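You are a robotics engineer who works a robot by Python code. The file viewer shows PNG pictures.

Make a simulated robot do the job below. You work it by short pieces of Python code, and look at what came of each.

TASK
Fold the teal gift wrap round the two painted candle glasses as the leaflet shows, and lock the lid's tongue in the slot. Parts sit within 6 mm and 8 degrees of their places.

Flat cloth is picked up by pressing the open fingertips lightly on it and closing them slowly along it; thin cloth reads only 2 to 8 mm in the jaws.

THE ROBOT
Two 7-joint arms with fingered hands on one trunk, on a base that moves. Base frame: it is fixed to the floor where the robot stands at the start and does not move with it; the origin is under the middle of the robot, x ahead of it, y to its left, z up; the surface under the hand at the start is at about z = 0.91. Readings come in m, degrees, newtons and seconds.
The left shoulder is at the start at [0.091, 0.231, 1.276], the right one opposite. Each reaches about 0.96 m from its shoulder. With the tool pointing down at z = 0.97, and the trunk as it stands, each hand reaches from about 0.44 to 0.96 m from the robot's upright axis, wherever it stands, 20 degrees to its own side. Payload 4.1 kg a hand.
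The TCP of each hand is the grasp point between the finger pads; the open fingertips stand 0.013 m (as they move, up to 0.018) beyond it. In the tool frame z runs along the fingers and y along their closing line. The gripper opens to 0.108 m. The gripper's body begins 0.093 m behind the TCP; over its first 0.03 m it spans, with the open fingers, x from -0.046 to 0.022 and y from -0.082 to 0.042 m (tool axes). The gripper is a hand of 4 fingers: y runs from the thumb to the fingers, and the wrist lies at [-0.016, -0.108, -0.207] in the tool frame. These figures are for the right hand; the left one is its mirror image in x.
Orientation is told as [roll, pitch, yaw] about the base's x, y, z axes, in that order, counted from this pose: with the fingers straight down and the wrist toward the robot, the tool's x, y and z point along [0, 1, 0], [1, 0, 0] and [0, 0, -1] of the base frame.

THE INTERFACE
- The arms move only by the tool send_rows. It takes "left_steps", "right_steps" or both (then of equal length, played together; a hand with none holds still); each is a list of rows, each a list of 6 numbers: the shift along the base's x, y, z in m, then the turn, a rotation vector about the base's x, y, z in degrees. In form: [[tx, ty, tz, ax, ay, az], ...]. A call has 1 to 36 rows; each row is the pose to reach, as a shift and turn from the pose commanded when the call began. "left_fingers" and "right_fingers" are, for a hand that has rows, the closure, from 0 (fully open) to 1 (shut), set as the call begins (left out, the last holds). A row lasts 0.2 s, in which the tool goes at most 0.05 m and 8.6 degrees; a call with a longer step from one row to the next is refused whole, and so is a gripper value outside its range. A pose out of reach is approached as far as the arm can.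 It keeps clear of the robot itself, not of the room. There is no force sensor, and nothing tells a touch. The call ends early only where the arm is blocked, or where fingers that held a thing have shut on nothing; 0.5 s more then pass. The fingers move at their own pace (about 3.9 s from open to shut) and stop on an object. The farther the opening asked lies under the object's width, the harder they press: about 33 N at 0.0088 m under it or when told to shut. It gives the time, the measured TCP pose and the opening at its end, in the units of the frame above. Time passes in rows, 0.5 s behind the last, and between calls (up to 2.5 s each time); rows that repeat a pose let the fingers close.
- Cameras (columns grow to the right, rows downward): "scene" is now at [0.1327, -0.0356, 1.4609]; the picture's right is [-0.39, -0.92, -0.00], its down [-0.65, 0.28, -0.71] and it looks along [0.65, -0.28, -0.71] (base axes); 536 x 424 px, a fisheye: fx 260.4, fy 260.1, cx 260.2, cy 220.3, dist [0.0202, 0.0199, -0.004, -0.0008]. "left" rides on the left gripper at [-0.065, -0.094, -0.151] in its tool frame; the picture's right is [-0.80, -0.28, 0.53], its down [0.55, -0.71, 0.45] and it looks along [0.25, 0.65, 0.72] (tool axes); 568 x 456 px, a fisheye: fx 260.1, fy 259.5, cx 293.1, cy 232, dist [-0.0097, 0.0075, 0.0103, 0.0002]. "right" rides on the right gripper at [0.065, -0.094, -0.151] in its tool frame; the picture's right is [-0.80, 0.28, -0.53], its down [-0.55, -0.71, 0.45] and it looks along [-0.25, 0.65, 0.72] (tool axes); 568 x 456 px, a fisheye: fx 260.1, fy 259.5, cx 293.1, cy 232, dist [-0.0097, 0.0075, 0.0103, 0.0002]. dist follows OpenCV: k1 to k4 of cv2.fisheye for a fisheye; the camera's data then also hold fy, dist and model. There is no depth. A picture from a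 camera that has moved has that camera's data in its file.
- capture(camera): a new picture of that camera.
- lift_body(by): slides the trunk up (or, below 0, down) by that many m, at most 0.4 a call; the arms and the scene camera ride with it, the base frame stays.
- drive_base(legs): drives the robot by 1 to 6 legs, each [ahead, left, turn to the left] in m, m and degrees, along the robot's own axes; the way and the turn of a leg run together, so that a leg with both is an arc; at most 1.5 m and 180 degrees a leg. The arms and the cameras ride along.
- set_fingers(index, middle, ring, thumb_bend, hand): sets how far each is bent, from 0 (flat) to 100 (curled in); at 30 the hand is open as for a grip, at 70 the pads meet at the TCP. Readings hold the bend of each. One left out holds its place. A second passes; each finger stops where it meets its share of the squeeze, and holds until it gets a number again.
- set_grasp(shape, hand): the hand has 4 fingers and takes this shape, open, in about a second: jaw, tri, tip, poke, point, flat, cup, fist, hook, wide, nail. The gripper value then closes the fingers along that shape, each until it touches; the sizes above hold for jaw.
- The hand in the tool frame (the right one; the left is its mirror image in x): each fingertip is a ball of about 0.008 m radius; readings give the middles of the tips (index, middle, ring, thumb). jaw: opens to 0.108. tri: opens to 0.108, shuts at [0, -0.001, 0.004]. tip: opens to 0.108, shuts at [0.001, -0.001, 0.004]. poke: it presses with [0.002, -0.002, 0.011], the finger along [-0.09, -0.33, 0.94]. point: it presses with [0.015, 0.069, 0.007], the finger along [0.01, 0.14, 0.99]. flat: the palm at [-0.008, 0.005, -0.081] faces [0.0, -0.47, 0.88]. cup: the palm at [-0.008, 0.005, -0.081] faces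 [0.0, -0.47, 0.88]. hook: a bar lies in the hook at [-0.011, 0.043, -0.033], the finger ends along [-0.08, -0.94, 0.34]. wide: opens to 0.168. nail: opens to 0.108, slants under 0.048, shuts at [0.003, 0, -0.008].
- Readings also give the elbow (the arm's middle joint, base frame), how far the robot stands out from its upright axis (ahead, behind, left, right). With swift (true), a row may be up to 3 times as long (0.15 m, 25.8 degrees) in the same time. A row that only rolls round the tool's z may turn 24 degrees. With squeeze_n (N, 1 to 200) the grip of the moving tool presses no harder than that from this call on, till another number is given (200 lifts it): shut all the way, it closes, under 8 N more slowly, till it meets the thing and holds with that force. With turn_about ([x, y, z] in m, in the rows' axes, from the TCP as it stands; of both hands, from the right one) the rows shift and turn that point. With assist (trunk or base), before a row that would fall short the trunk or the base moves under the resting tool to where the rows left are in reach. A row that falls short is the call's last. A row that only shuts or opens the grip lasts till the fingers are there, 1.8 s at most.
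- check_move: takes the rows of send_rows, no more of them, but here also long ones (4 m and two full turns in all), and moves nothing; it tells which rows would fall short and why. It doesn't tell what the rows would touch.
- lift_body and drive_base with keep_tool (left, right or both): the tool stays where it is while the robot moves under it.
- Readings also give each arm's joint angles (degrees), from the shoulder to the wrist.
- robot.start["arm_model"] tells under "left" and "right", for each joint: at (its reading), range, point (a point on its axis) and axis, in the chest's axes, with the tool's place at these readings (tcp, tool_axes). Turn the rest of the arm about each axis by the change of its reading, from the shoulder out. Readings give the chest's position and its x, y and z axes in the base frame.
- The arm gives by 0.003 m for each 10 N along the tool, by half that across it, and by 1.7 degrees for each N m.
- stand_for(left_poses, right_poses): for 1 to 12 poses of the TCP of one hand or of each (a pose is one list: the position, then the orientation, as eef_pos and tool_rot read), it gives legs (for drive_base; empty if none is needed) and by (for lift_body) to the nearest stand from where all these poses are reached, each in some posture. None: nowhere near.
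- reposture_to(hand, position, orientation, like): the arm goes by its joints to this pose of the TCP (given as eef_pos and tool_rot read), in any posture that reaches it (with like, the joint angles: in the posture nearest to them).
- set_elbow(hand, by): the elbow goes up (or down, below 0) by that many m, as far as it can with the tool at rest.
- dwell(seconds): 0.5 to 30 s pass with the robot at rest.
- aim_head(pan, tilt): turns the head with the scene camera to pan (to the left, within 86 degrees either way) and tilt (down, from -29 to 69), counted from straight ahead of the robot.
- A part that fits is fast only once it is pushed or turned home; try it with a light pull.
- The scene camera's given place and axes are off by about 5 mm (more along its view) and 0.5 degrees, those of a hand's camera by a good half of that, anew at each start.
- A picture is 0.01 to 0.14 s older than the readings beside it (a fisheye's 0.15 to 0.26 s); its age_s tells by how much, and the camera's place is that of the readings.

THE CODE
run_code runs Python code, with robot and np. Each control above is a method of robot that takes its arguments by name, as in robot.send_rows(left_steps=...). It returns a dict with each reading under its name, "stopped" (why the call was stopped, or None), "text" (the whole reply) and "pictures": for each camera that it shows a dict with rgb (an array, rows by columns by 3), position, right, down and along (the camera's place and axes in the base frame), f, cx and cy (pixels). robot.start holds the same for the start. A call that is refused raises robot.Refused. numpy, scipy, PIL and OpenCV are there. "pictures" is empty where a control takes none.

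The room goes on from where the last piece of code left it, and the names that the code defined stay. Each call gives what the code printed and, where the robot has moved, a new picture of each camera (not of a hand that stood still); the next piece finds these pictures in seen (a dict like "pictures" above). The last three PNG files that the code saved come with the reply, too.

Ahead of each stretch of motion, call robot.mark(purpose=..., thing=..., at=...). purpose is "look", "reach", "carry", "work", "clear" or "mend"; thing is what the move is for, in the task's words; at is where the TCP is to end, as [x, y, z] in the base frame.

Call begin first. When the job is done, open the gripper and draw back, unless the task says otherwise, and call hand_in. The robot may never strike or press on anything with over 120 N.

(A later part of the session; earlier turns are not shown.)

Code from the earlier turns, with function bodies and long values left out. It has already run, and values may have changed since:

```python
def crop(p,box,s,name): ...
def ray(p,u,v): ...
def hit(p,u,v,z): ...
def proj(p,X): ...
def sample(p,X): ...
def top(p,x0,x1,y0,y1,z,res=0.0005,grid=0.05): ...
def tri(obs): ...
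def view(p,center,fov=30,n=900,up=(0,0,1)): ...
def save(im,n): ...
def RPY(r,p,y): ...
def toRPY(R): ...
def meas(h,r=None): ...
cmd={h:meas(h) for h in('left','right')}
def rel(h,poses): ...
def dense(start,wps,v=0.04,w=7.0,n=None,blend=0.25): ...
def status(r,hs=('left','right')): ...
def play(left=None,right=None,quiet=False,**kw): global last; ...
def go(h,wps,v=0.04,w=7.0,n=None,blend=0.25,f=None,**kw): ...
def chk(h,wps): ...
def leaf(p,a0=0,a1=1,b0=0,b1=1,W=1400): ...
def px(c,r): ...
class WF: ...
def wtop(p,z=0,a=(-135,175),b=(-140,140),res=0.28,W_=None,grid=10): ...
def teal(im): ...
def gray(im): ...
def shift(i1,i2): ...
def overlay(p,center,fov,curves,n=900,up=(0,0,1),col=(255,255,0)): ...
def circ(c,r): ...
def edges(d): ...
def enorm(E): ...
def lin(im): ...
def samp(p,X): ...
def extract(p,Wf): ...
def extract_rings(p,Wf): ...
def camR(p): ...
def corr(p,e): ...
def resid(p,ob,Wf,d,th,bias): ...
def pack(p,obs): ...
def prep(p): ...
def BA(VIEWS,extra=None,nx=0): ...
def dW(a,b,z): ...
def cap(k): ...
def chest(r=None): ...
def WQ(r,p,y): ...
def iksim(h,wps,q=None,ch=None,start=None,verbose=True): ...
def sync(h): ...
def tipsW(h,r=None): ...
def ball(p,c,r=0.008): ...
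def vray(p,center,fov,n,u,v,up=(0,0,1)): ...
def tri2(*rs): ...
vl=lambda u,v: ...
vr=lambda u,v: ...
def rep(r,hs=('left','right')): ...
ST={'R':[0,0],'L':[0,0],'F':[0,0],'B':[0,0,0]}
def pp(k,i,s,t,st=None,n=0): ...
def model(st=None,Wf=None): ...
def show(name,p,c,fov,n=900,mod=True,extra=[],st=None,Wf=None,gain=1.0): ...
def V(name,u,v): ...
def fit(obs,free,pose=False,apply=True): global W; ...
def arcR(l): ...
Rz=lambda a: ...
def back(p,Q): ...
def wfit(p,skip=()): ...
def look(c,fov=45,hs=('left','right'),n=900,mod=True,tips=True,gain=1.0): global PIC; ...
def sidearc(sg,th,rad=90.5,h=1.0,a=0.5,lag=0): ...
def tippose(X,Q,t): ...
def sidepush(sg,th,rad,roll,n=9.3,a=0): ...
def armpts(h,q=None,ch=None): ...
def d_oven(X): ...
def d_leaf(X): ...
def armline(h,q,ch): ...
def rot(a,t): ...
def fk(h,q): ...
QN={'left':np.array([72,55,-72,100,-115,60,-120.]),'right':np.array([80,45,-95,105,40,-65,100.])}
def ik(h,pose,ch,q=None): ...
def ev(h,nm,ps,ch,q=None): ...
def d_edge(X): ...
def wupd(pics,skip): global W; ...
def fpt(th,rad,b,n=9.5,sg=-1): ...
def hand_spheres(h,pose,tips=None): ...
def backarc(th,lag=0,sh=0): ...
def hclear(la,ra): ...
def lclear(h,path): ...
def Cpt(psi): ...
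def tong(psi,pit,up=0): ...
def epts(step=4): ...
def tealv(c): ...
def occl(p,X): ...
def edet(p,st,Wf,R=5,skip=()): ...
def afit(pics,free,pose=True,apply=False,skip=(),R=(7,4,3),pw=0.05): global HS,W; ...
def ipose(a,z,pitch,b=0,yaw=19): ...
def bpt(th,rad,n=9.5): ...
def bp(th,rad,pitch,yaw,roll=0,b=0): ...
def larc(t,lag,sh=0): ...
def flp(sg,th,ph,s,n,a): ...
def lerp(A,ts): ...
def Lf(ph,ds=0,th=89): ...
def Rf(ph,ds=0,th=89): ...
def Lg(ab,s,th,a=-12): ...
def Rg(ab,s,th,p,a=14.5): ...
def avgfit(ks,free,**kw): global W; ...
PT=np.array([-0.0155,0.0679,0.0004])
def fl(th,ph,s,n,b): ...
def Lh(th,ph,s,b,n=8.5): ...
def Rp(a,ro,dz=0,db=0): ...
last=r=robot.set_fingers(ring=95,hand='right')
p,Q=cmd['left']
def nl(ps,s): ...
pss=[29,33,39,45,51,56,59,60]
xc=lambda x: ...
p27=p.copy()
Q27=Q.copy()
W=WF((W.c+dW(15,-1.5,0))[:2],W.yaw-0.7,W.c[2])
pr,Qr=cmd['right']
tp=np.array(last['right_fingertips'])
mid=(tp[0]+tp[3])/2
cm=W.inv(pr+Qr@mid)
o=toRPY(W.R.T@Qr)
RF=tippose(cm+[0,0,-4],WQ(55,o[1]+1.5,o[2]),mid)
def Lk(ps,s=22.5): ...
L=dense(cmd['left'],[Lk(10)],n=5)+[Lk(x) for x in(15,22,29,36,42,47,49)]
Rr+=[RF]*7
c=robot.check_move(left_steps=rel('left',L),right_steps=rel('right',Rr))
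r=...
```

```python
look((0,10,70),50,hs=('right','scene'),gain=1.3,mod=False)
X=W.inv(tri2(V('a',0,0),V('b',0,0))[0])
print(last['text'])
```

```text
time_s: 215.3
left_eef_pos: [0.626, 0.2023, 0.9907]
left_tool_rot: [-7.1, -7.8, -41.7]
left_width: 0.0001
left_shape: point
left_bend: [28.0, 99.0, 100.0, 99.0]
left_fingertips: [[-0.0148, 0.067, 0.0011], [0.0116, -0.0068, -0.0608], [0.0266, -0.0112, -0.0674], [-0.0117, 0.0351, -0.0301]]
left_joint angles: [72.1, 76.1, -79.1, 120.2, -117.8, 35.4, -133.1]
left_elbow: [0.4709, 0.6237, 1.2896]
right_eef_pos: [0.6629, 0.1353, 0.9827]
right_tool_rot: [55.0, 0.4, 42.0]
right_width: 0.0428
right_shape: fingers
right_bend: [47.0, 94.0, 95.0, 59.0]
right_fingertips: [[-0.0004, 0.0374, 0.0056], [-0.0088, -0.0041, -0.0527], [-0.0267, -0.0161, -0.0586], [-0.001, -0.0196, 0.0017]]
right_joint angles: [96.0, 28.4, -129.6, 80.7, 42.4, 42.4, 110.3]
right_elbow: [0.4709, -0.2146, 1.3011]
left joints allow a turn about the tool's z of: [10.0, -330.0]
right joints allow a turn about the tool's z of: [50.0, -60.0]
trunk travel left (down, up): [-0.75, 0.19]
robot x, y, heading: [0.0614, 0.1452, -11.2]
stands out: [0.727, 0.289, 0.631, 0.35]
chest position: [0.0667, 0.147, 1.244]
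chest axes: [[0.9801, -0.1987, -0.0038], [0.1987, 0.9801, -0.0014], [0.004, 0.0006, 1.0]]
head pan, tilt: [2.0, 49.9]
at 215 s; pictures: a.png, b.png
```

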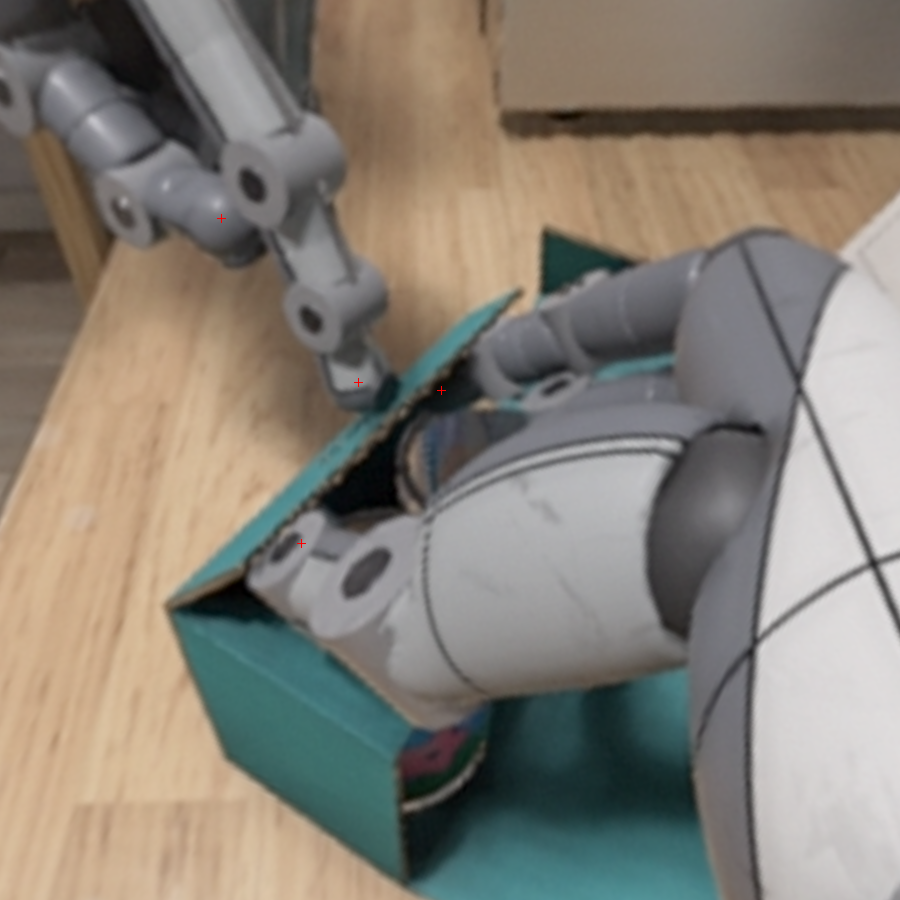

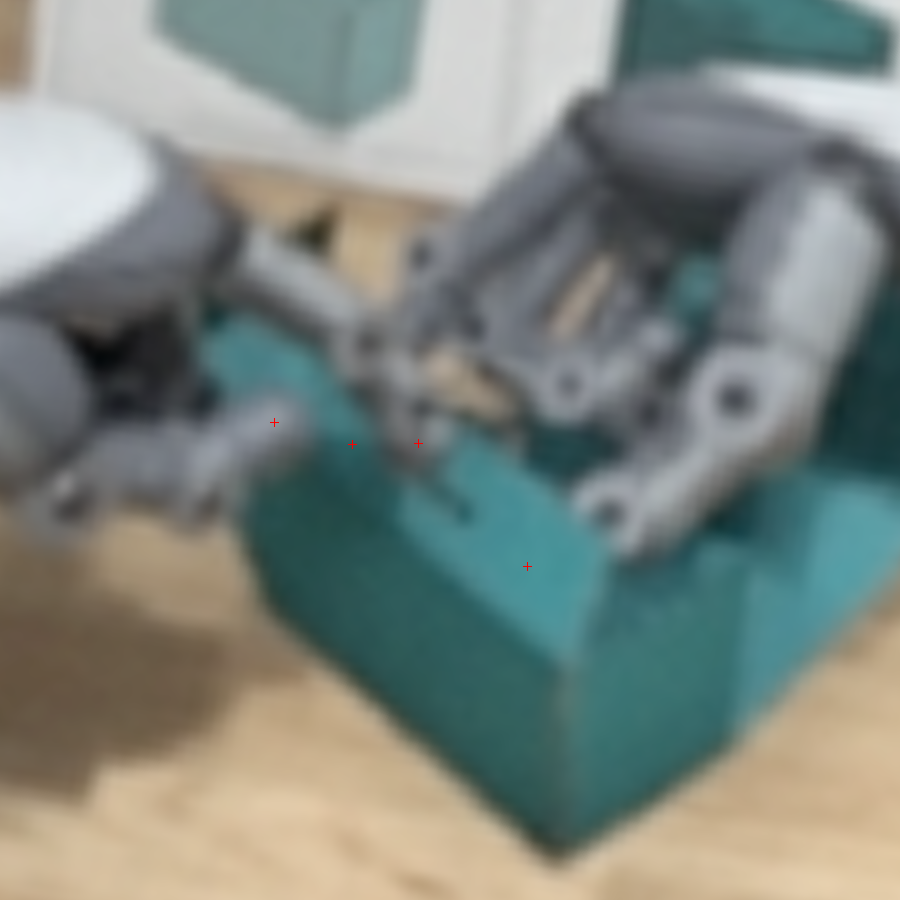

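```python
W=WF((W.c+dW(2.5,0,0))[:2],W.yaw,W.c[2])
q=last['left_joint angles'];QN['left'][2]=-78
for X,o_ in [((-66,60,85),(-7,-7,6)),((-11,114,72),(-15,-8,14)),((-11,114,72),(-13,-8,22)),((-11,42,74),(-8,-7,12)),((-105,48,62),(-5,-10,2)),((-21,50,77),(-10,-8,4))]: ev('left',o_,tippose(X,WQ(*o_),PT),chest(),q)
q=last['right_joint angles'];TH2=np.array([-0.005,-0.0475,0.0025]);IX2=np.array([0,0.0375,0.005])
for X,o_ in [((12,-116,70),(42,-18,87)),((12,-80,80),(42,-18,87)),((12,-50,82),(42,-12,87)),((12,-42,74),(42,0,87))]:
    ps=tippose(X,WQ(*o_),TH2);q=ev('right',o_,ps,chest(),q);c_,r_=hand_spheres('right',ps,[IX2,IX2,IX2,TH2]);print(W.inv(c_[[0,8,9,10,11,13,14,15,16]]).round().tolist(),lclear('right',[ps]))
```

```text
l (-7, -7, 6)    [  65.   85.  -78.  115. -101.   27. -157.] e0.000 marg 15 oven 0.16 leaf 0.38 trunk 0.54 [0.42 0.67 1.29]
   l (-15, -8, 14)  [  62.   78.  -78.  101.  -87.   23. -166.] e0.000 marg 6 oven 0.10 leaf 0.31 trunk 0.60 [0.45 0.65 1.26]
   l (-13, -8, 22)  [  66.   78.  -78.  108. -114.   29. -131.] e0.000 marg 36 oven 0.12 leaf 0.33 trunk 0.57 [0.46 0.65 1.27]
   l (-8, -7, 12)   [  69.   75.  -78.  115. -118.   35. -132.] e0.000 marg 29 oven 0.16 leaf 0.35 trunk 0.53 [0.47 0.63 1.28]
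   l (-5, -10, 2)   [  58.   89.  -78.  119. -105.   20. -161.] e0.000 marg 11 oven 0.19 leaf 0.40 trunk 0.53 [0.39 0.69 1.29]
   l (-10, -8, 4)   [  65.   78.  -78.  108.  -94.   26. -164.] e0.000 marg 8 oven 0.12 leaf 0.34 trunk 0.56 [0.46 0.65 1.27]
   r (42, -18, 87)  [  91.   47. -118.  105.   59.   24.   66.] e0.000 marg 29 oven 0.52 leaf 0.24 trunk 0.56 [ 0.41 -0.32  1.31]
[[11.0, -35.0, 98.0], [46.0, -48.0, 122.0], [63.0, -47.0, 112.0], [37.0, -76.0, 104.0], [56.0, -77.0, 97.0], [97.0, -59.0, 140.0], [103.0, -105.0, 142.0], [110.0, -153.0, 159.0], [61.0, -223.0, 214.0]] [167.]
   r (42, -18, 87)  [  96.   42. -122.  100.   64.   27.   67.] e0.000 marg 25 oven 0.49 leaf 0.22 trunk 0.57 [ 0.43 -0.29  1.33]
[[11.0, 1.0, 108.0], [46.0, -12.0, 132.0], [63.0, -11.0, 122.0], [37.0, -40.0, 114.0], [56.0, -41.0, 107.0], [97.0, -23.0, 150.0], [103.0, -69.0, 152.0], [110.0, -117.0, 169.0], [61.0, -187.0, 224.0]] [152.]
   r (42, -12, 87)  [  97.   36. -123.   92.   54.   27.   84.] e0.000 marg 24 oven 0.46 leaf 0.21 trunk 0.58 [ 0.45 -0.25  1.33]
[[11.0, 33.0, 101.0], [46.0, 23.0, 126.0], [63.0, 23.0, 116.0], [38.0, -7.0, 112.0], [56.0, -9.0, 105.0], [98.0, 14.0, 146.0], [104.0, -31.0, 152.0], [111.0, -77.0, 174.0], [62.0, -141.0, 237.0]] [130.]
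   r (42, 0, 87)    [  97.   31. -126.   81.   31.   31.  115.] e0.000 marg 21 oven 0.43 leaf 0.19 trunk 0.59 [ 0.47 -0.22  1.32]
[[11.0, 43.0, 75.0], [46.0, 39.0, 101.0], [63.0, 36.0, 92.0], [38.0, 6.0, 94.0], [56.0, 3.0, 87.0], [98.0, 34.0, 122.0], [104.0, -9.0, 137.0], [112.0, -50.0, 169.0], [64.0, -99.0, 244.0]] [109.]
at 215 s; pictures: none, as the robot has not moved
```

```python
wl=[tippose(X,WQ(*o_),PT) for X,o_ in[((-36,6,95),(-7,-7,8)),((-66,35,88),(-7,-7,10)),((-72,72,85),(-9,-7,14)),((-42,120,78),(-12,-8,20)),((-11,118,73),(-13,-8,22))]]
L=dense(cmd['left'],wl,v=0.016,w=5)
tp=np.array(last['right_fingertips'])
wr=[tippose(X,WQ(*o_),tp[3]) for X,o_ in[((-12,-34,82),(53,-4,90)),((-10,-62,86),(49,-11,89)),((-4,-100,76),(45,-16,88)),((12,-112,73),(42,-18,87))]]
Rr=[cmd['right']]*4+dense(cmd['right'],wr,n=len(L)-4)
c=robot.check_move(left_steps=rel('left',L),right_steps=rel('right',Rr));print(c['text'],len(L),hclear(L,Rr))
if 'every row is in reach' in c['text']:
    robot.mark(purpose='mend',thing="gift wrap's end walls",at=list(map(float,L[-1][0])))
    r=play(left=L,right=Rr);rep(r);ST.update(F=[47,27],L=[52,48],R=[50,52])
    look((0,0,50),65,hs=('left','right','scene'),gain=1.2)
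    fa=[('L',0),('L',1),('R',0),('R',1),('F',0),('F',1),('B',0)]
    for k in PIC: print(k,end=' ');afit([PIC[k]],fa)
```

```text
every row is in reach
left fingertips at the last pose, as now bent (base frame): [[0.758, 0.22, 0.983], [0.702, 0.291, 1.026], [0.706, 0.308, 1.029], [0.731, 0.245, 1.006]]
right fingertips at the last pose, as now bent (base frame): [[0.643, 0.086, 1.0], [0.632, 0.018, 1.022], [0.636, -0.001, 1.011], [0.602, 0.049, 0.983]] 14 [ 15.  17.  20.  24.  28.  35.  47.  63.  83. 107. 126. 141. 148. 151.]
t 219.1 stopped None
left [0.7065, 0.2616, 0.9713] [-12.8, -8.2, -25.7] w 0.0001 err mm [ 1.2 -0.9 -0.4] bend [28.0, 99.0, 100.0, 99.0] q [67.9, 78.9, -79.9, 108.6, -115.5, 28.5, -129.5] elb [0.4542, 0.6422, 1.283]
right [0.6164, 0.0598, 0.9908] [41.6, -18.3, 39.1] w 0.0434 err mm [-1.2  0.3 -1.4] bend [47.0, 94.0, 95.0, 59.0] q [80.8, 52.2, -107.7, 106.9, 39.6, 17.6, 77.8] elb [0.3824, -0.3668, 1.2591]
left TCP [-77.2 107.3  60. ] cmd [-78.6 107.1  60.5] rpy [-12.8  -8.2  22.3] idx [-10.8 119.   72.9] th [-47.5 114.4  96.7] [-14.7  67.   -0.1 -11.7  35.1 -30.1]
right TCP [ 12.3 -94.7  79.5] cmd [ 13.3 -94.   80.9] rpy [ 41.6 -18.3  87.1] idx [ 10.8 -57.7  87.1] th [  10.5 -113.8   70.9] [ -0.4  37.4   5.6  -0.8 -20.9   2.2]
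left {'L0': 54.1, 'L1': 75.0, 'R0': 54.4, 'R1': 59.0, 'F0': 63.0, 'F1': -17.4, 'B0': 27.5} [ 4.7  2.6 -1.4] mad 0.35 {'R0': 22, 'R1': 15, 'L0': 29, 'L1': 3, 'F0': 19, 'F1': 9, 'B0': 13, 'B1': 20}
right {'L0': 52.7, 'L1': 59.7, 'R0': 56.3, 'R1': 7.3, 'F0': 54.3, 'F1': 13.9, 'B0': 27.4} [ 0.8 -0.3  0.1] mad 0.17 {'R0': 6, 'R1': 8, 'L0': 4, 'L1': 13, 'F0': 23, 'F1': 36}
scene {'L0': 59.0, 'L1': 44.5, 'R0': 74.3, 'R1': 48.1, 'F0': 50.7, 'F1': 64.8, 'B0': 24.0} [ 4.3 -5.4  4.6] mad 0.28 {'R1': 4, 'L0': 22, 'L1': 17, 'F0': 16, 'F1': 5, 'B0': 18, 'B1': 7, 'B2': 3}
at 219 s; pictures: scene, right, left, a.png, b.png, c.png
```

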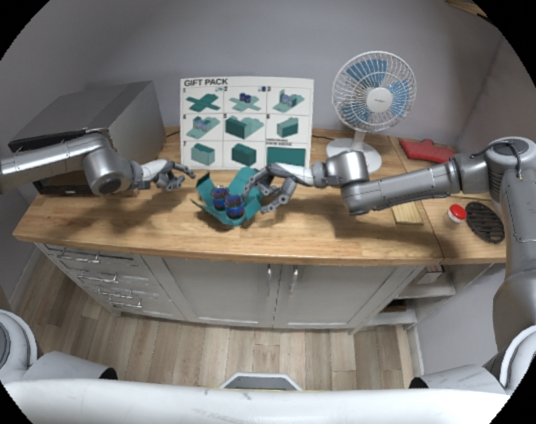

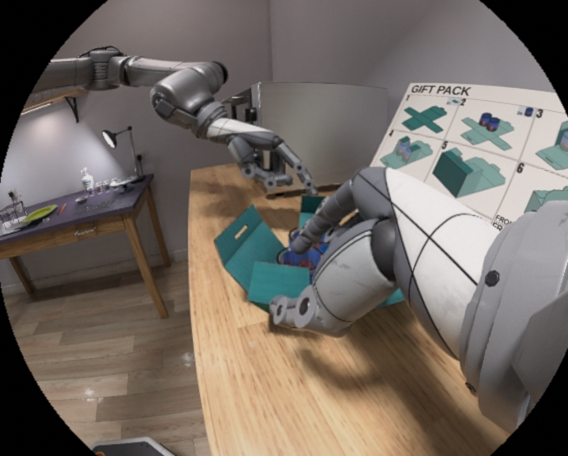

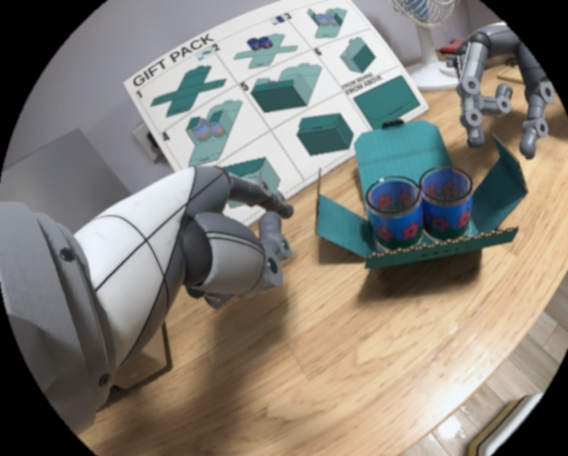

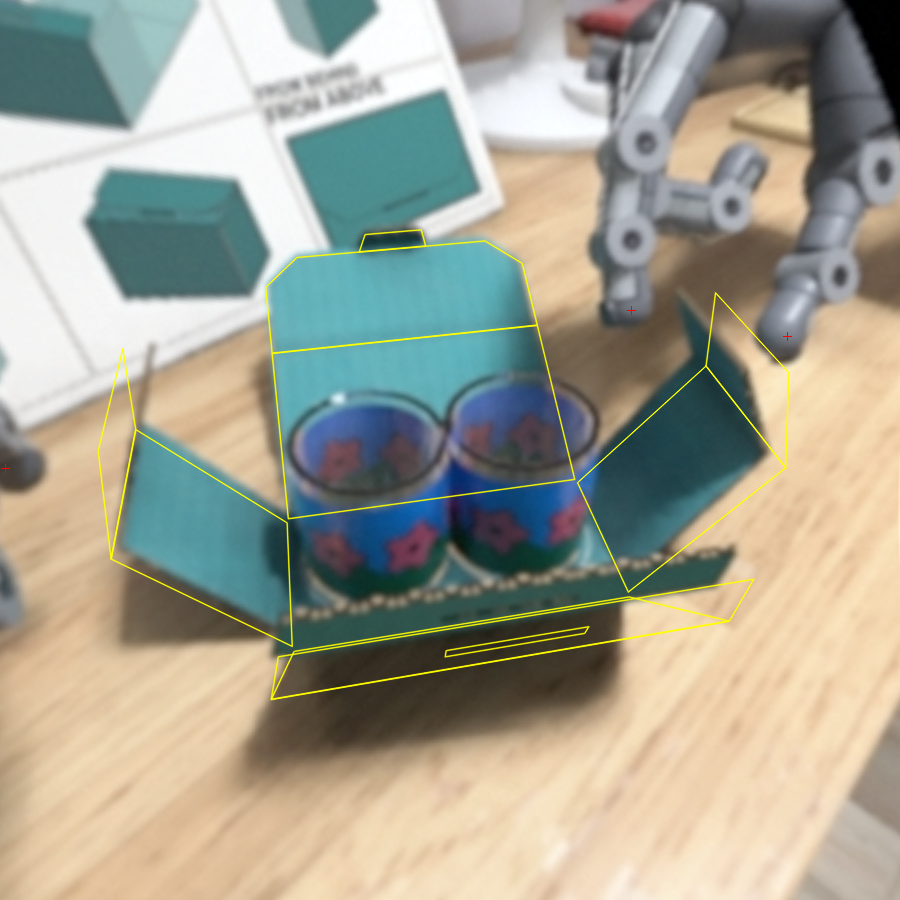

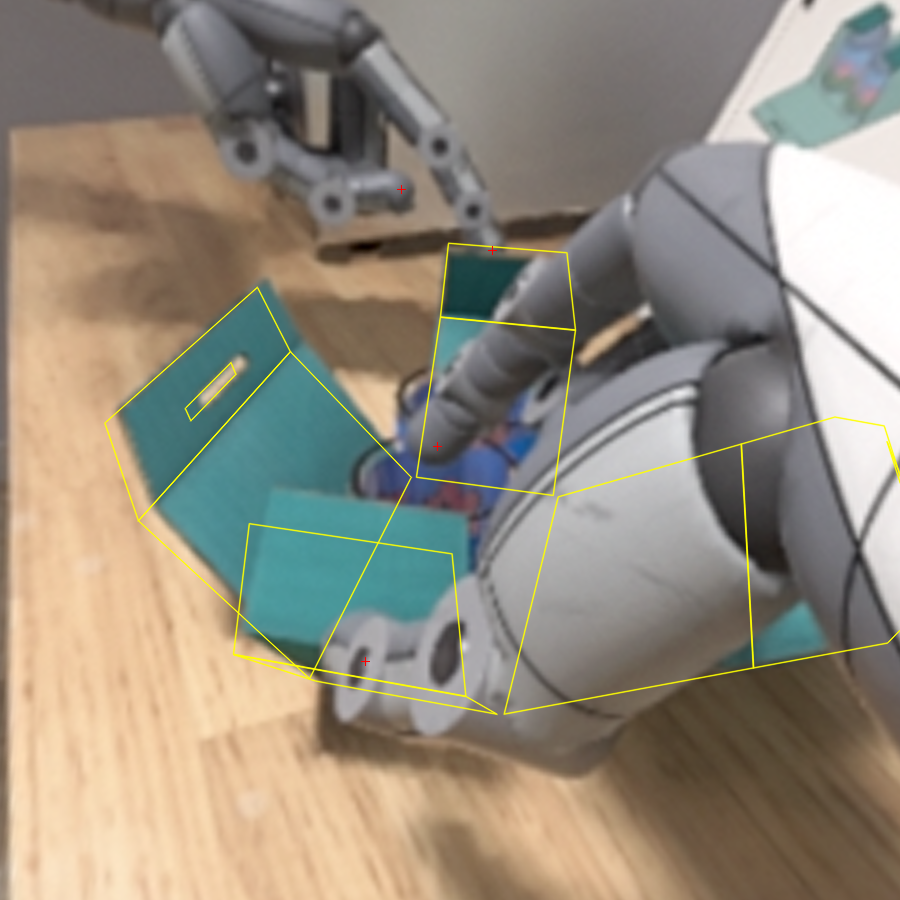

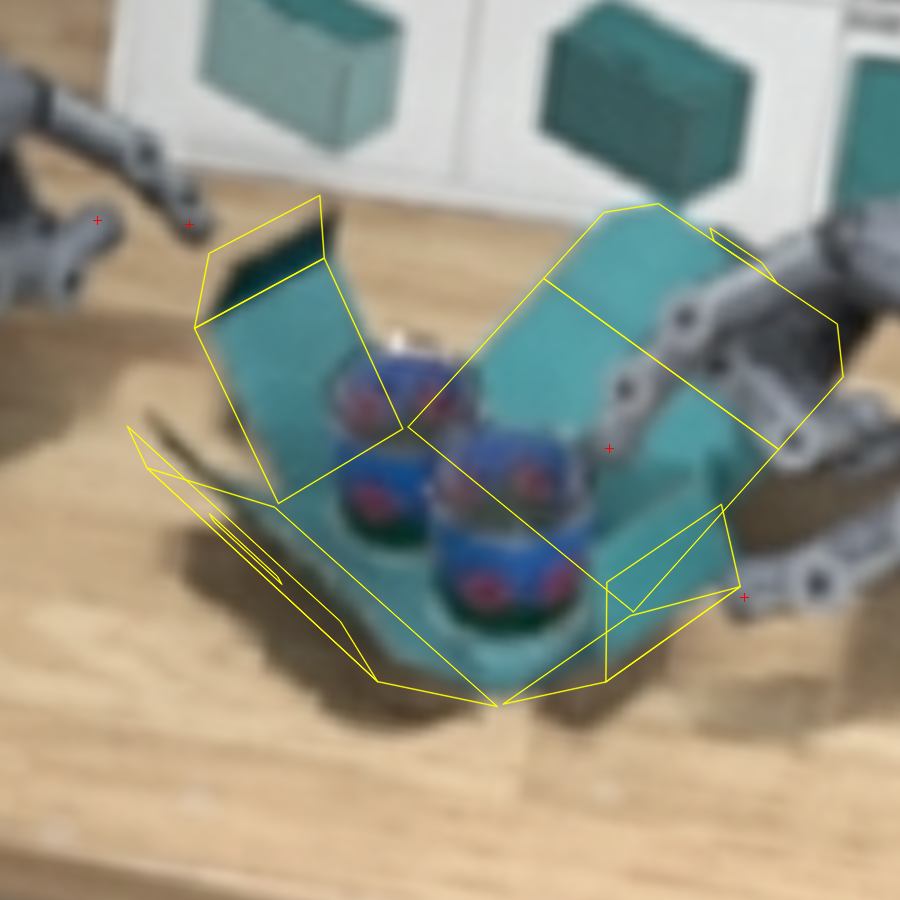

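```python
obs=[(('L',0,65.5,27.3),V('a',140,424)),(('L',0,65.5,-27.3),V('a',124,543)),(('L',1,33.6,22.5),V('a',152,345)),(('R',1,33.6,22.5),V('a',678,290)),(('R',0,65.5,-27.3),V('a',768,452)),(('F',1,28.3,-50.5),V('a',735,547)),(('F',1,28.3,50.5),V('a',281,613)),(('B',1,45.4,-41.6),V('a',490,238)),(('B',1,45.4,41.6),V('a',299,252)),
(('F',1,28.3,50.5),V('b',268,279)),(('F',1,28.3,-50.5),V('b',118,408)),(('F',1,0,-56),V('b',156,500)),(('R',1,33.6,-22.5),V('b',272,490)),(('R',1,33.6,22.5),V('b',467,517)),(('R',1,0,-27.3),V('b',247,628)),(('L',1,33.6,-22.5),V('b',449,248))]
fit(obs,fa,pose=True)
for k in PIC: print(k,end=' ');afit([PIC[k]],fa,R=(3,2.5))
for nm,uv,uc in[('L',(370,441),(405,400)),('R',(522,422),(508,477))]:
    o_,d_=V('a',*uv);X=o_+d_*(W.c[2]+0.054-o_[2])/d_[2];print(nm,W.inv(X).round(1))
    o_,d_=V('c',*uc);X=o_+d_*(W.c[2]+0.054-o_[2])/d_[2];print(nm,W.inv(X).round(1))
last=r=robot.set_fingers(thumb_bend=40,hand='right');status(r,('right',));print(r['right_fingertips'])
```

```text
[53.9 55.3 55.9 59.3 54.2 14.5 28.2  1.6 -0.6 -0.4] res [1.4 1.8 1.  0.6 2.  2.5 1.6 1.3 0.3 1.5 0.6 2.5 1.  0.7 0.8 0.6]
left {'L0': 53.8, 'L1': 55.3, 'R0': 54.7, 'R1': 63.2, 'F0': 53.1, 'F1': 11.5, 'B0': 27.5} [2.7 0.2 0.7] mad 0.21 {'R0': 22, 'R1': 14, 'L0': 29, 'F1': 28, 'B0': 13, 'B1': 20}
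right {'L0': 52.9, 'L1': 60.2, 'R0': 55.8, 'R1': 55.3, 'F0': 54.0, 'F1': 16.0, 'B0': 28.2} [-1.3  0.7  0.3] mad 0.13 {'R0': 6, 'R1': 7, 'L0': 4, 'L1': 13, 'F0': 23, 'F1': 36}
scene {'L0': 55.0, 'L1': 53.4, 'R0': 68.7, 'R1': 54.8, 'F0': 51.0, 'F1': 14.5, 'B0': 27.2} [ 3.  -3.2  3. ] mad 0.24 {'R1': 5, 'L0': 22, 'L1': 17, 'F0': 16, 'B0': 18, 'B1': 7}
L [ 2.3 24.7 54. ]
L [-0.5 23.5 54. ]
R [  2.7 -23.6  54. ]
R [  1.7 -23.1  54. ]
t 220.0 stopped None
right [0.6165, 0.0599, 0.9908] [41.6, -18.3, 39.1] w 0.0709 err mm [-1.1  0.4 -1.4] bend [47.0, 94.0, 95.0, 41.0] q [80.8, 52.2, -107.7, 106.9, 39.6, 17.6, 77.8] elb [0.3824, -0.3668, 1.2591]
[[-0.0004, 0.0374, 0.0056], [-0.0088, -0.0041, -0.0527], [-0.0267, -0.0161, -0.0586], [-0.0057, -0.0479, 0.0017]]
at 220 s; pictures: scene, right
```

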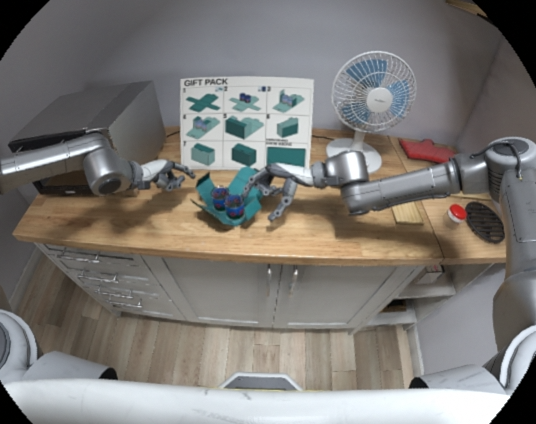

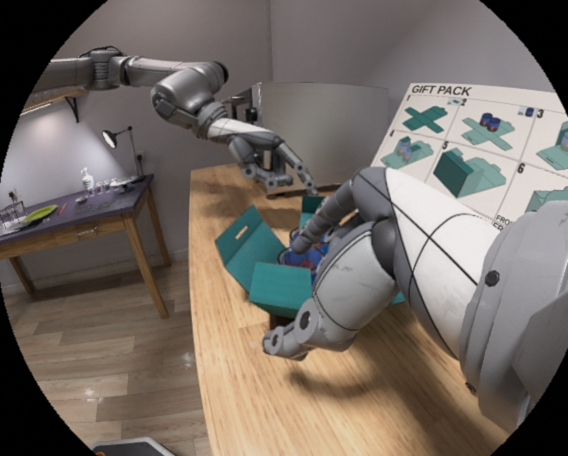

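```python
W=WF((W.c+dW(0.8,0.2,0))[:2],W.yaw+0.5,W.c[2])
tp=np.array(last['right_fingertips']);TH2=tp[3];IX2=tp[0]
def Lm(t,n=8.5): return tippose(flp(1,54+35.5*t,57+33*t,21.5-8*t,n,-12),WQ(-13+5*t,-8+t,22-9*t),PT)
def Rm(t,n=9.5): return tippose(flp(-1,55.5+34.5*t,58+31*t,24.5-7*t,n,13.5),WQ(42,np.interp(t,[0,.5,1],[-18,-14,-4]),89),TH2)
ts=[0.05,0.15,0.27,0.39,0.51,0.63,0.74,0.84,0.92,0.975,1]
L=lerp([cmd['left'],Lm(0,9.5)],[0.12,0.35,0.62,0.85,1])+[Lm(t) for t in ts];Rr=lerp([cmd['right'],Rm(0,10.5)],[0.12,0.35,0.62,0.85,1])+[Rm(t) for t in ts]
print([W.inv(p+Q@IX2).round().tolist() for p,Q in Rr])
c=robot.check_move(left_steps=rel('left',L),right_steps=rel('right',Rr));print(c['text'])
if 'every row is in reach' in c['text']:
    robot.mark(purpose='work',thing="gift wrap's end walls and dust flaps",at=list(map(float,Rr[-1][0])))
    r=play(left=L,right=Rr);rep(r);ST.update(L=[89.5,90],R=[90,89])
    look((0,0,60),45,hs=('left','right','scene'),gain=1.2)
    for k in PIC: print(k,end=' ');afit([PIC[k]],fa[:4],R=(5,3,2.5))
```

```text
[[9.0, -51.0, 91.0], [9.0, -41.0, 95.0], [9.0, -29.0, 100.0], [9.0, -19.0, 104.0], [8.0, -12.0, 107.0], [8.0, -8.0, 107.0], [8.0, -2.0, 107.0], [8.0, 5.0, 106.0], [8.0, 13.0, 105.0], [8.0, 20.0, 103.0], [8.0, 27.0, 98.0], [8.0, 33.0, 94.0], [8.0, 38.0, 89.0], [8.0, 42.0, 85.0], [8.0, 45.0, 83.0], [8.0, 46.0, 82.0]]
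every row is in reach
left fingertips at the last pose, as now bent (base frame): [[0.704, 0.169, 0.985], [0.657, 0.243, 1.031], [0.663, 0.26, 1.036], [0.679, 0.196, 1.008]]
right fingertips at the last pose, as now bent (base frame): [[0.719, 0.156, 0.993], [0.715, 0.092, 1.027], [0.718, 0.072, 1.018], [0.658, 0.095, 0.985]]
t 223.7 stopped None
left [0.6579, 0.2201, 0.9737] [-8.0, -7.5, -34.6] w 0.0001 err mm [ 0.1  0.5 -1.4] bend [27.0, 99.0, 100.0, 99.0] q [69.6, 75.7, -78.3, 116.7, -121.5, 36.1, -127.6] elb [0.469, 0.6295, 1.2792]
right [0.6912, 0.129, 0.9929] [42.0, -4.4, 41.2] w 0.0774 err mm [-2.3  1.4 -1.8] bend [47.0, 94.0, 95.0, 37.0] q [98.9, 30.7, -127.2, 83.7, 41.4, 31.5, 102.7] elb [0.4661, -0.2249, 1.328]
left TCP [-81.2  44.   62.4] cmd [-80.9  43.5  63.8] rpy [-8.  -7.5 13.2] idx [-12.6  45.9  73.4] th [-49.7  43.8  98.2] [-14.   68.1  -0.1 -11.7  35.1 -30.1]
right TCP [ 8.7  7.6 81.6] cmd [11.2  8.3 83.4] rpy [42.  -4.4 89. ] idx [ 5.8 45.2 80.1] th [ 10.4 -46.2  71.3] [ -0.4  37.4   5.6  -6.1 -54.3   2.8]
left {'L0': 92.4, 'L1': 77.4, 'R0': 86.6, 'R1': 89.0} [-0.2 -0.6 -0.9] mad 0.37 {'R0': 1, 'L0': 5, 'L1': 9, 'F1': 25, 'B0': 2, 'B1': 7}
right {'L0': 92.3, 'L1': 80.4, 'R0': 73.9, 'R1': 86.2} [2.  0.7 0.3] mad 0.2 {'R1': 7, 'L1': 13, 'F0': 19, 'F1': 27, 'B0': 17, 'B1': 7}
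scene {'L0': 92.9, 'L1': 78.6, 'R0': 68.1, 'R1': 81.7} [-0.5 -0.7  0.1] mad 0.13 {'R0': 13, 'R1': 5, 'L0': 8, 'L1': 16, 'F0': 16, 'B0': 20, 'B1': 16, 'B2': 1}
at 224 s; pictures: scene, right, left, a.png, b.png, c.png
```

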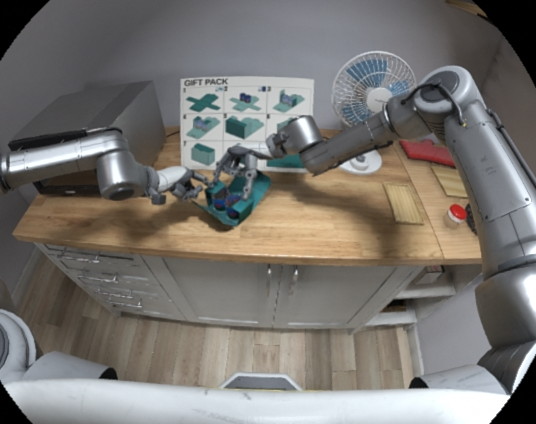

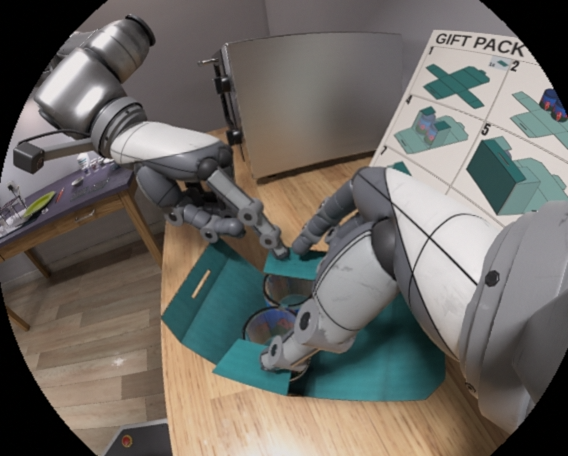

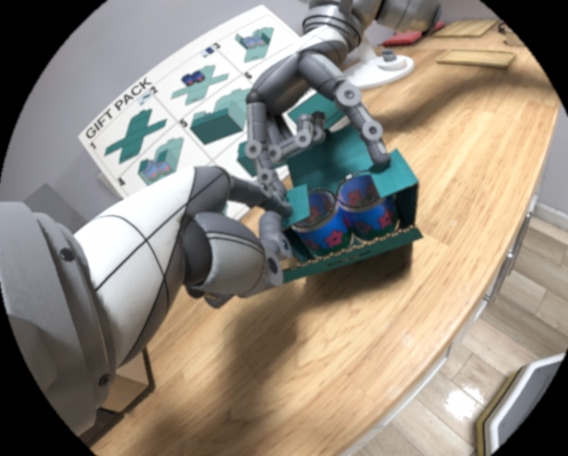

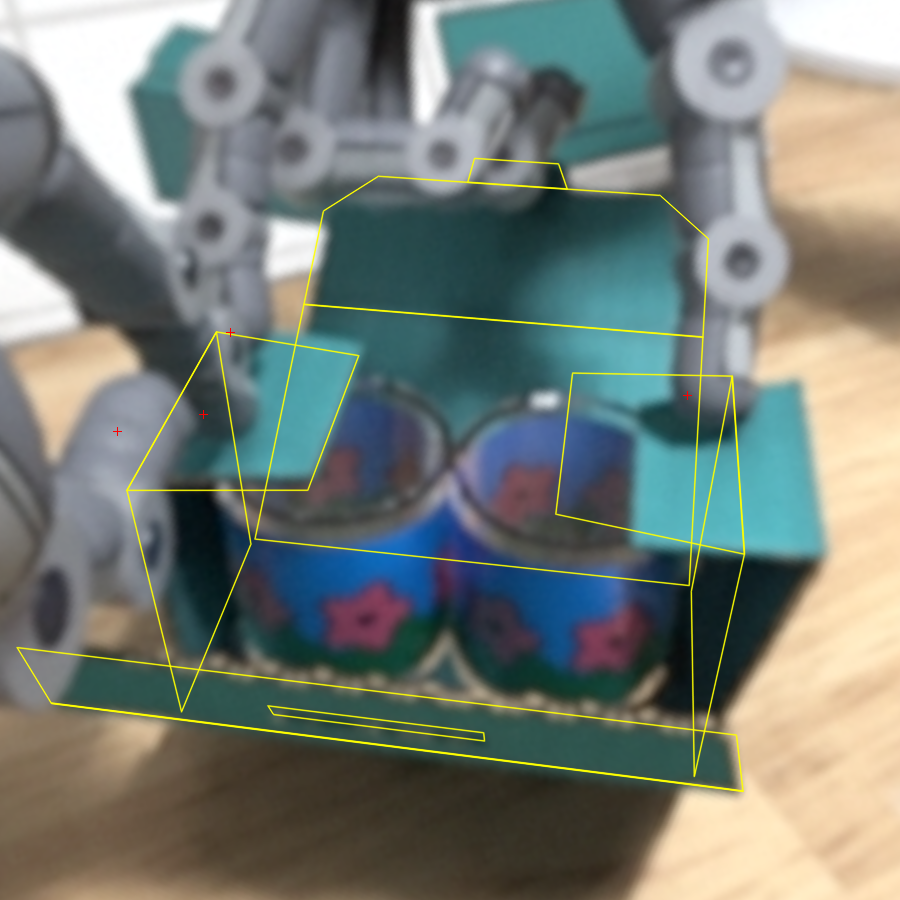

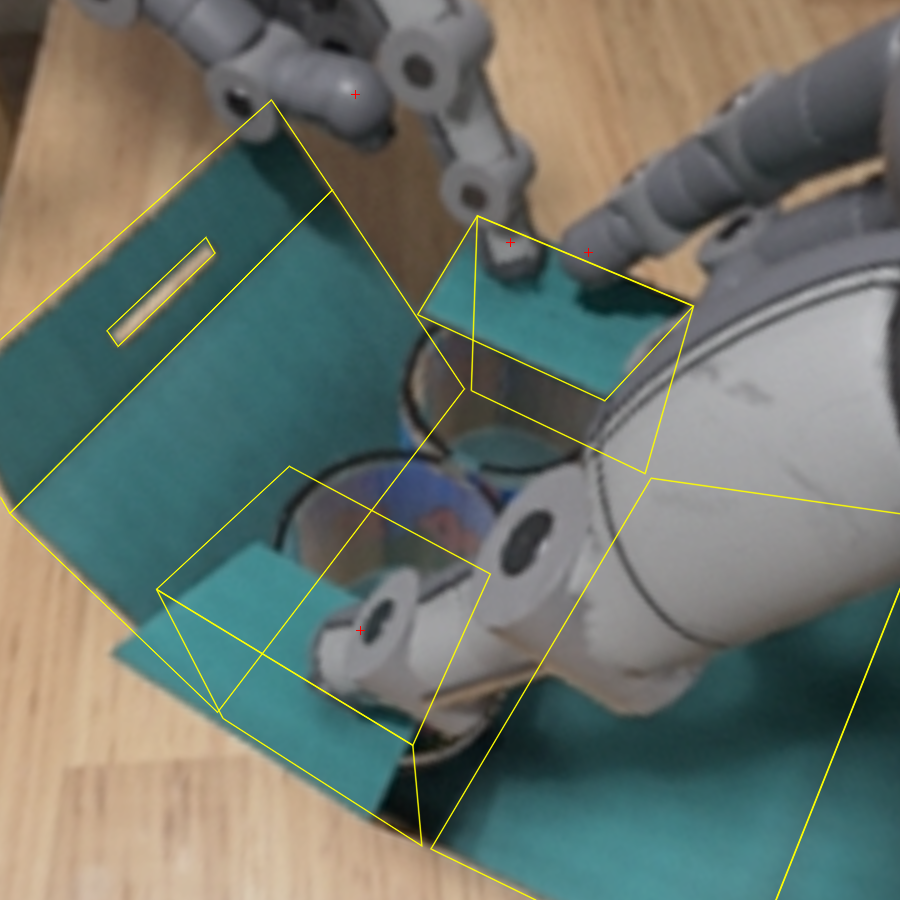

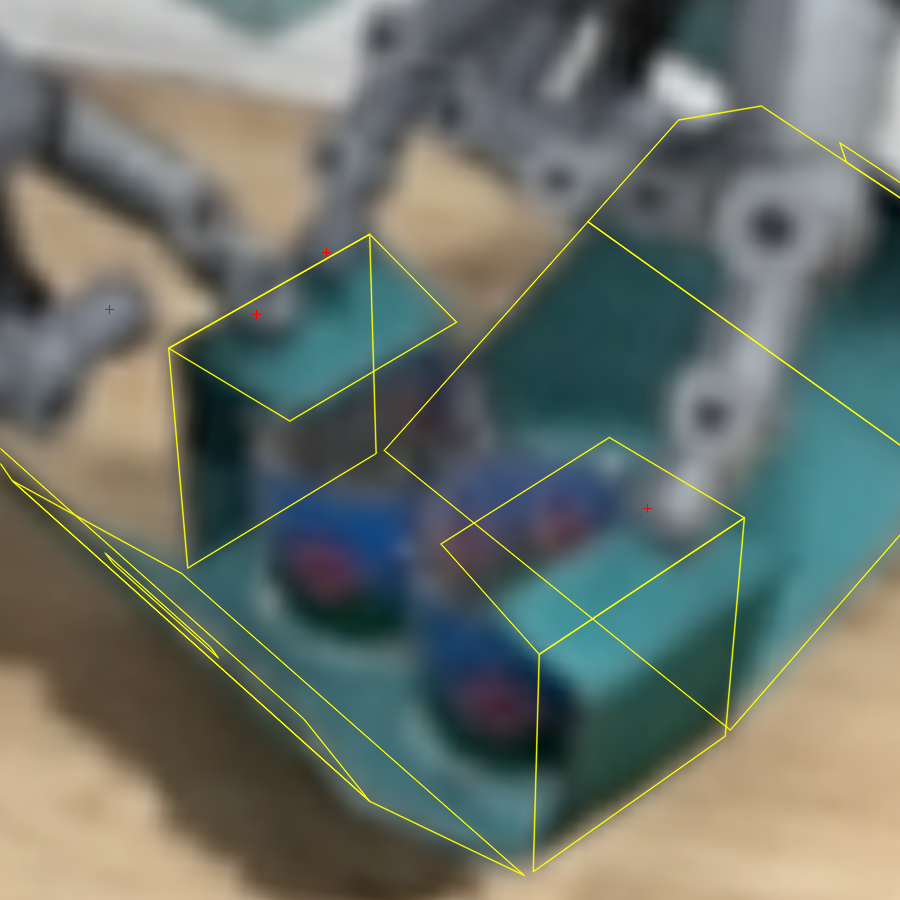

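```python
last=r=robot.set_fingers(thumb_bend=45,hand='right');status(r,('right',));print(r['right_fingertips']);rep(r)
```

```text
t 225.1 stopped None
right [0.6915, 0.1292, 0.9929] [41.9, -4.1, 41.3] w 0.0637 err mm [-2.   1.6 -1.8] bend [47.0, 94.0, 95.0, 45.0] q [99.2, 30.5, -127.5, 83.7, 41.3, 31.4, 103.1] elb [0.4656, -0.2221, 1.3296]
[[-0.0004, 0.0374, 0.0056], [-0.0088, -0.0041, -0.0527], [-0.0267, -0.0161, -0.0586], [-0.0037, -0.0407, 0.0028]]
left TCP [-81.3  44.4  62.6] cmd [-80.9  43.5  63.8] rpy [-8.  -7.5 13.2] idx [-14.   45.4  73.5] th [-49.7  44.2  98.4] [-14.6  66.6  -0.2 -11.7  35.1 -30.1]
right TCP [ 8.7  7.9 81.6] cmd [11.2  8.3 83.4] rpy [41.9 -4.1 89.1] idx [ 5.8 45.6 79.9] th [  9.  -32.4  74.2] [ -0.4  37.4   5.6  -3.7 -40.7   2.8]
at 225 s; pictures: scene, right
```

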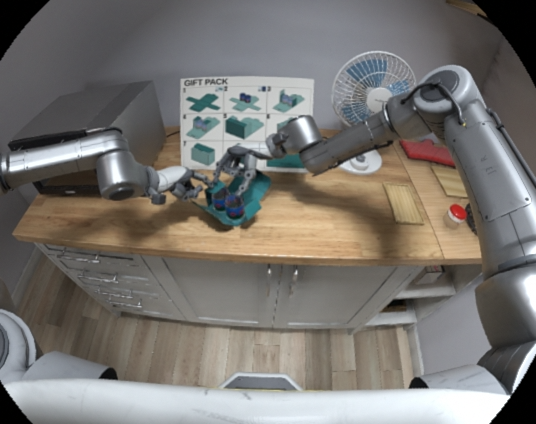

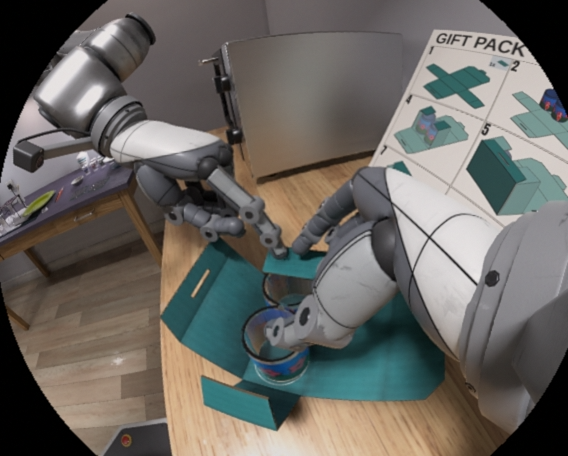

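```python
ST.update(L=[92.5,80],R=[89,92])
look((0,0,60),45,hs=('left','right'),gain=1.2)
for k in PIC: print(k,end=' ');afit([PIC[k]],fa[:4],R=(5,3,2.5))
```

```text
left {'L0': 93.7, 'L1': 73.3, 'R0': 59.7, 'R1': 92.0} [-0.9 -0.2 -0.9] mad 0.49 {'R0': 23, 'L0': 4, 'L1': 6, 'F1': 25, 'B0': 5, 'B1': 6}
right {'L0': 90.8, 'L1': 83.3, 'R0': 83.6, 'R1': 92.0} [-0.6  1.8 -0. ] mad 0.1 {'R0': 15, 'L1': 12, 'F0': 25, 'F1': 27, 'B0': 17, 'B1': 7}
at 225 s; pictures: a.png, b.png
```

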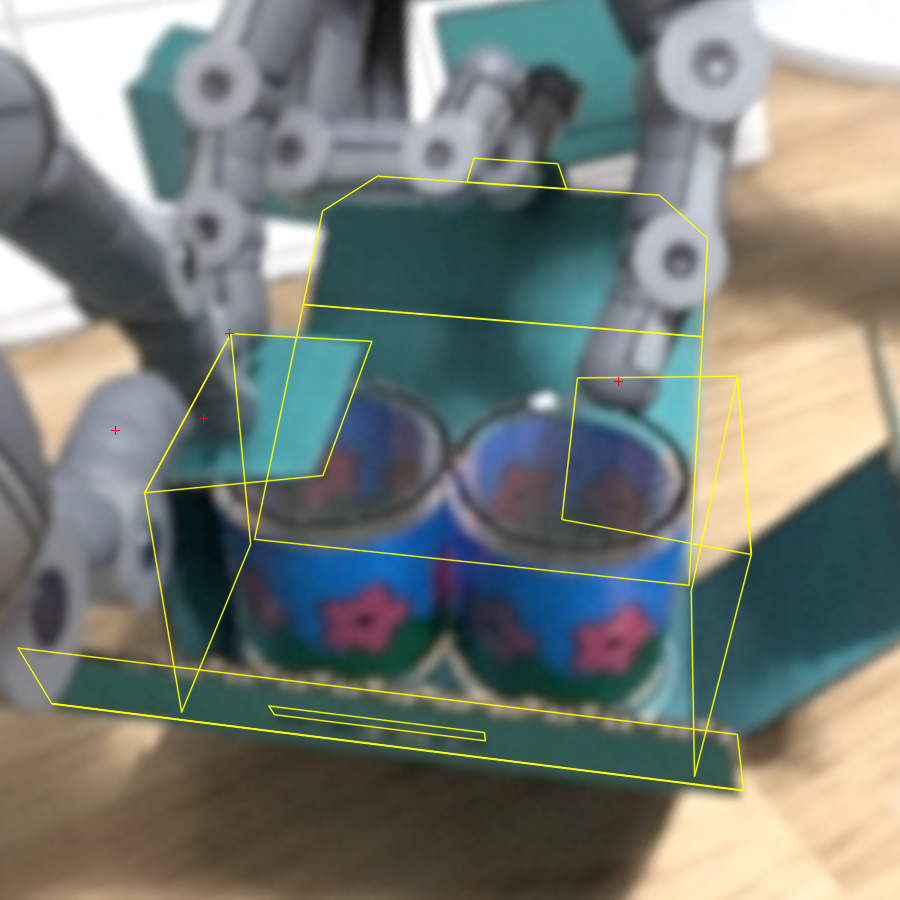

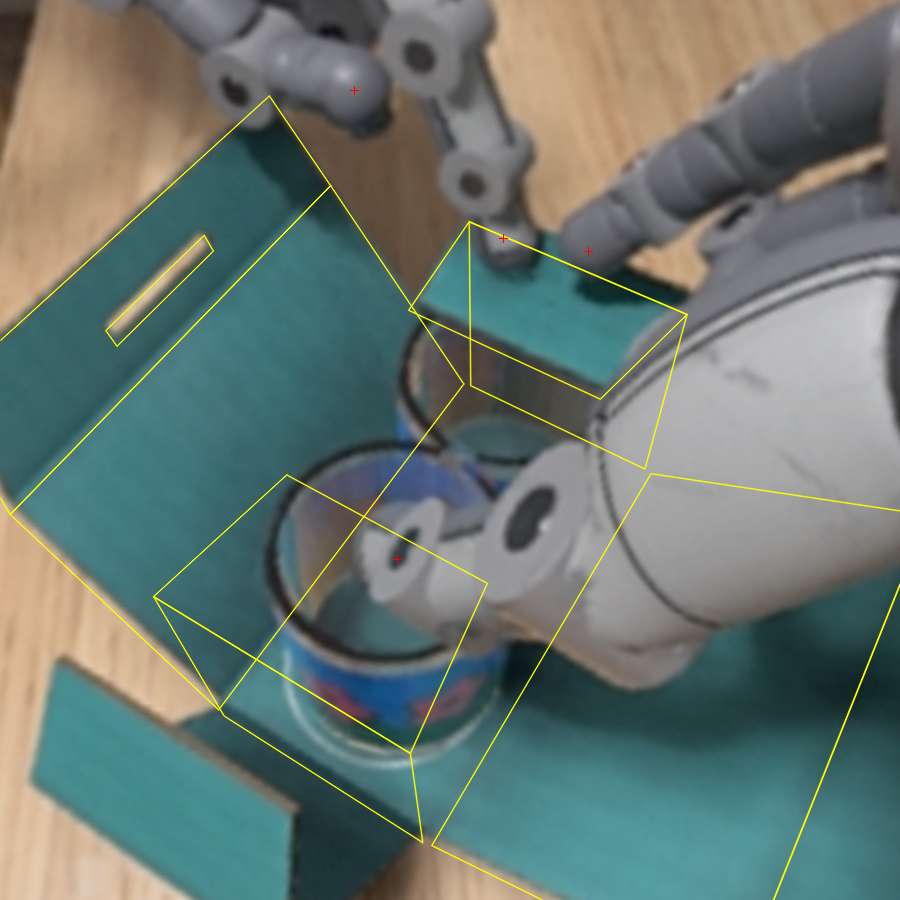

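```python
JT=np.array([[0.009,0.061,0.004],[-0.01,0.062,0.004],[-0.028,0.062,0],[-0.001,-0.021,0.0025]])
def Jp(X,o_): return tippose(X,WQ(*o_),JT[3])
ps=Jp((14,-110,72),(25,-10,83));print([W.inv(ps[0]+ps[1]@t).round().tolist() for t in JT])
tp=np.array(last['right_fingertips'])
mid1=(cmd['right'][0]+dW(2,-25,18),WQ(38,-5,88));mid2=(ps[0]+dW(0,14,22),WQ(29,-8,85))
Rr=dense(cmd['right'],[mid1,mid2,ps],v=0.018,w=5)
print([W.inv(p+Q@tp[3]).round().tolist() for p,Q in Rr]);print([W.inv(p+Q@tp[0]).round().tolist() for p,Q in Rr])
q=last['right_joint angles']
for i,p_ in enumerate([mid1,mid2,ps,Jp((14,-44,77),(25,2,82.4))]): q=ev('right',i,p_,chest(),q)
print(robot.check_move(right_steps=rel('right',Rr))['text'])
```

```text
[[14.0, -29.0, 89.0], [32.0, -29.0, 81.0], [49.0, -30.0, 77.0], [14.0, -110.0, 72.0]]
[[12.0, -36.0, 79.0], [12.0, -45.0, 85.0], [13.0, -60.0, 91.0], [14.0, -76.0, 92.0], [14.0, -92.0, 92.0], [15.0, -108.0, 89.0], [15.0, -120.0, 81.0], [14.0, -126.0, 72.0], [14.0, -129.0, 67.0]]
[[9.0, 42.0, 85.0], [10.0, 33.0, 91.0], [12.0, 18.0, 98.0], [13.0, 2.0, 100.0], [15.0, -14.0, 100.0], [17.0, -30.0, 99.0], [18.0, -43.0, 92.0], [19.0, -49.0, 84.0], [19.0, -52.0, 80.0]]
   r 0              [  99.   37. -123.   91.   35.   24.  104.] e0.000 marg 24 oven 0.45 leaf 0.22 trunk 0.58 [ 0.45 -0.26  1.34]
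   r 1              [  95.   50. -115.  109.   31.    4.   95.] e0.000 marg 32 oven 0.50 leaf 0.28 trunk 0.55 [ 0.41 -0.33  1.33]
   r 2              [  87.   52. -110.  111.   15.   -4.  104.] e0.000 marg 33 oven 0.51 leaf 0.29 trunk 0.54 [ 0.39 -0.35  1.3 ]
   r 3              [ 106.   35. -128.   96.   27.    9.  115.] e0.000 marg 19 oven 0.43 leaf 0.24 trunk 0.56 [ 0.45 -0.23  1.38]
every row is in reach
right fingertips at the last pose, as now bent (base frame): [[0.653, 0.082, 0.991], [0.631, 0.027, 1.031], [0.633, 0.005, 1.027], [0.592, 0.033, 0.977]]
at 225 s; pictures: scene
```

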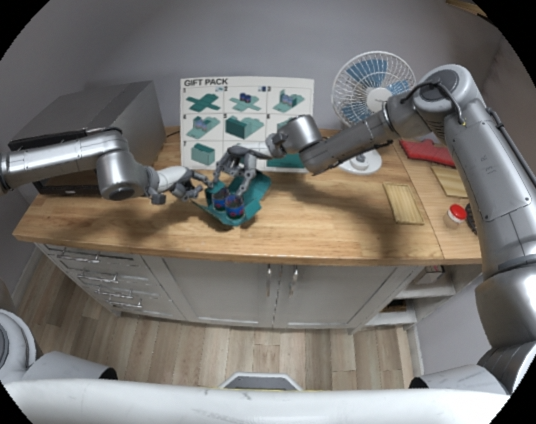

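```python
ps=Jp((16,-104,106),(40,-10,83))
Rr=dense(cmd['right'],[(cmd['right'][0]+dW(2,-18,24),WQ(41,-5,88)),ps],v=0.02,w=5)
print([W.inv(p+Q@tp[3]).round().tolist() for p,Q in Rr])
c=robot.check_move(right_steps=rel('right',Rr));print(c['text'])
if 'every row is in reach' in c['text']:
    robot.mark(purpose='mend',thing="gift wrap's right end wall",at=list(map(float,ps[0])))
    r=play(right=Rr)
    if not r['stopped']:
        last=robot.set_grasp(shape='jaw',hand='right');print(last['right_bend'],last['right_fingertips'])
```

```text
[[12.0, -35.0, 81.0], [12.0, -43.0, 89.0], [13.0, -56.0, 97.0], [14.0, -72.0, 100.0], [14.0, -89.0, 100.0], [15.0, -106.0, 100.0], [15.0, -117.0, 101.0], [16.0, -123.0, 101.0]]
every row is in reach
right fingertips at the last pose, as now bent (base frame): [[0.659, 0.085, 1.026], [0.645, 0.021, 1.056], [0.646, 0.0, 1.047], [0.598, 0.037, 1.01]]
t 227.3 stopped None
right [0.6289, 0.0594, 1.0232] [39.6, -10.4, 35.2] w 0.0652 err mm [-1.6 -0.3 -0.2] bend [47.0, 94.0, 95.0, 43.0] q [90.9, 52.4, -112.9, 109.0, 39.1, 11.9, 89.9] elb [0.3937, -0.3489, 1.3175]
[32.0, 32.0, 37.0, 33.0] [[0.0095, 0.0607, 0.003], [-0.0107, 0.0576, 0.0034], [-0.0285, 0.0515, 0.0022], [-0.0069, -0.06, 0.0019]]
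at 228 s; pictures: scene, right, left
```

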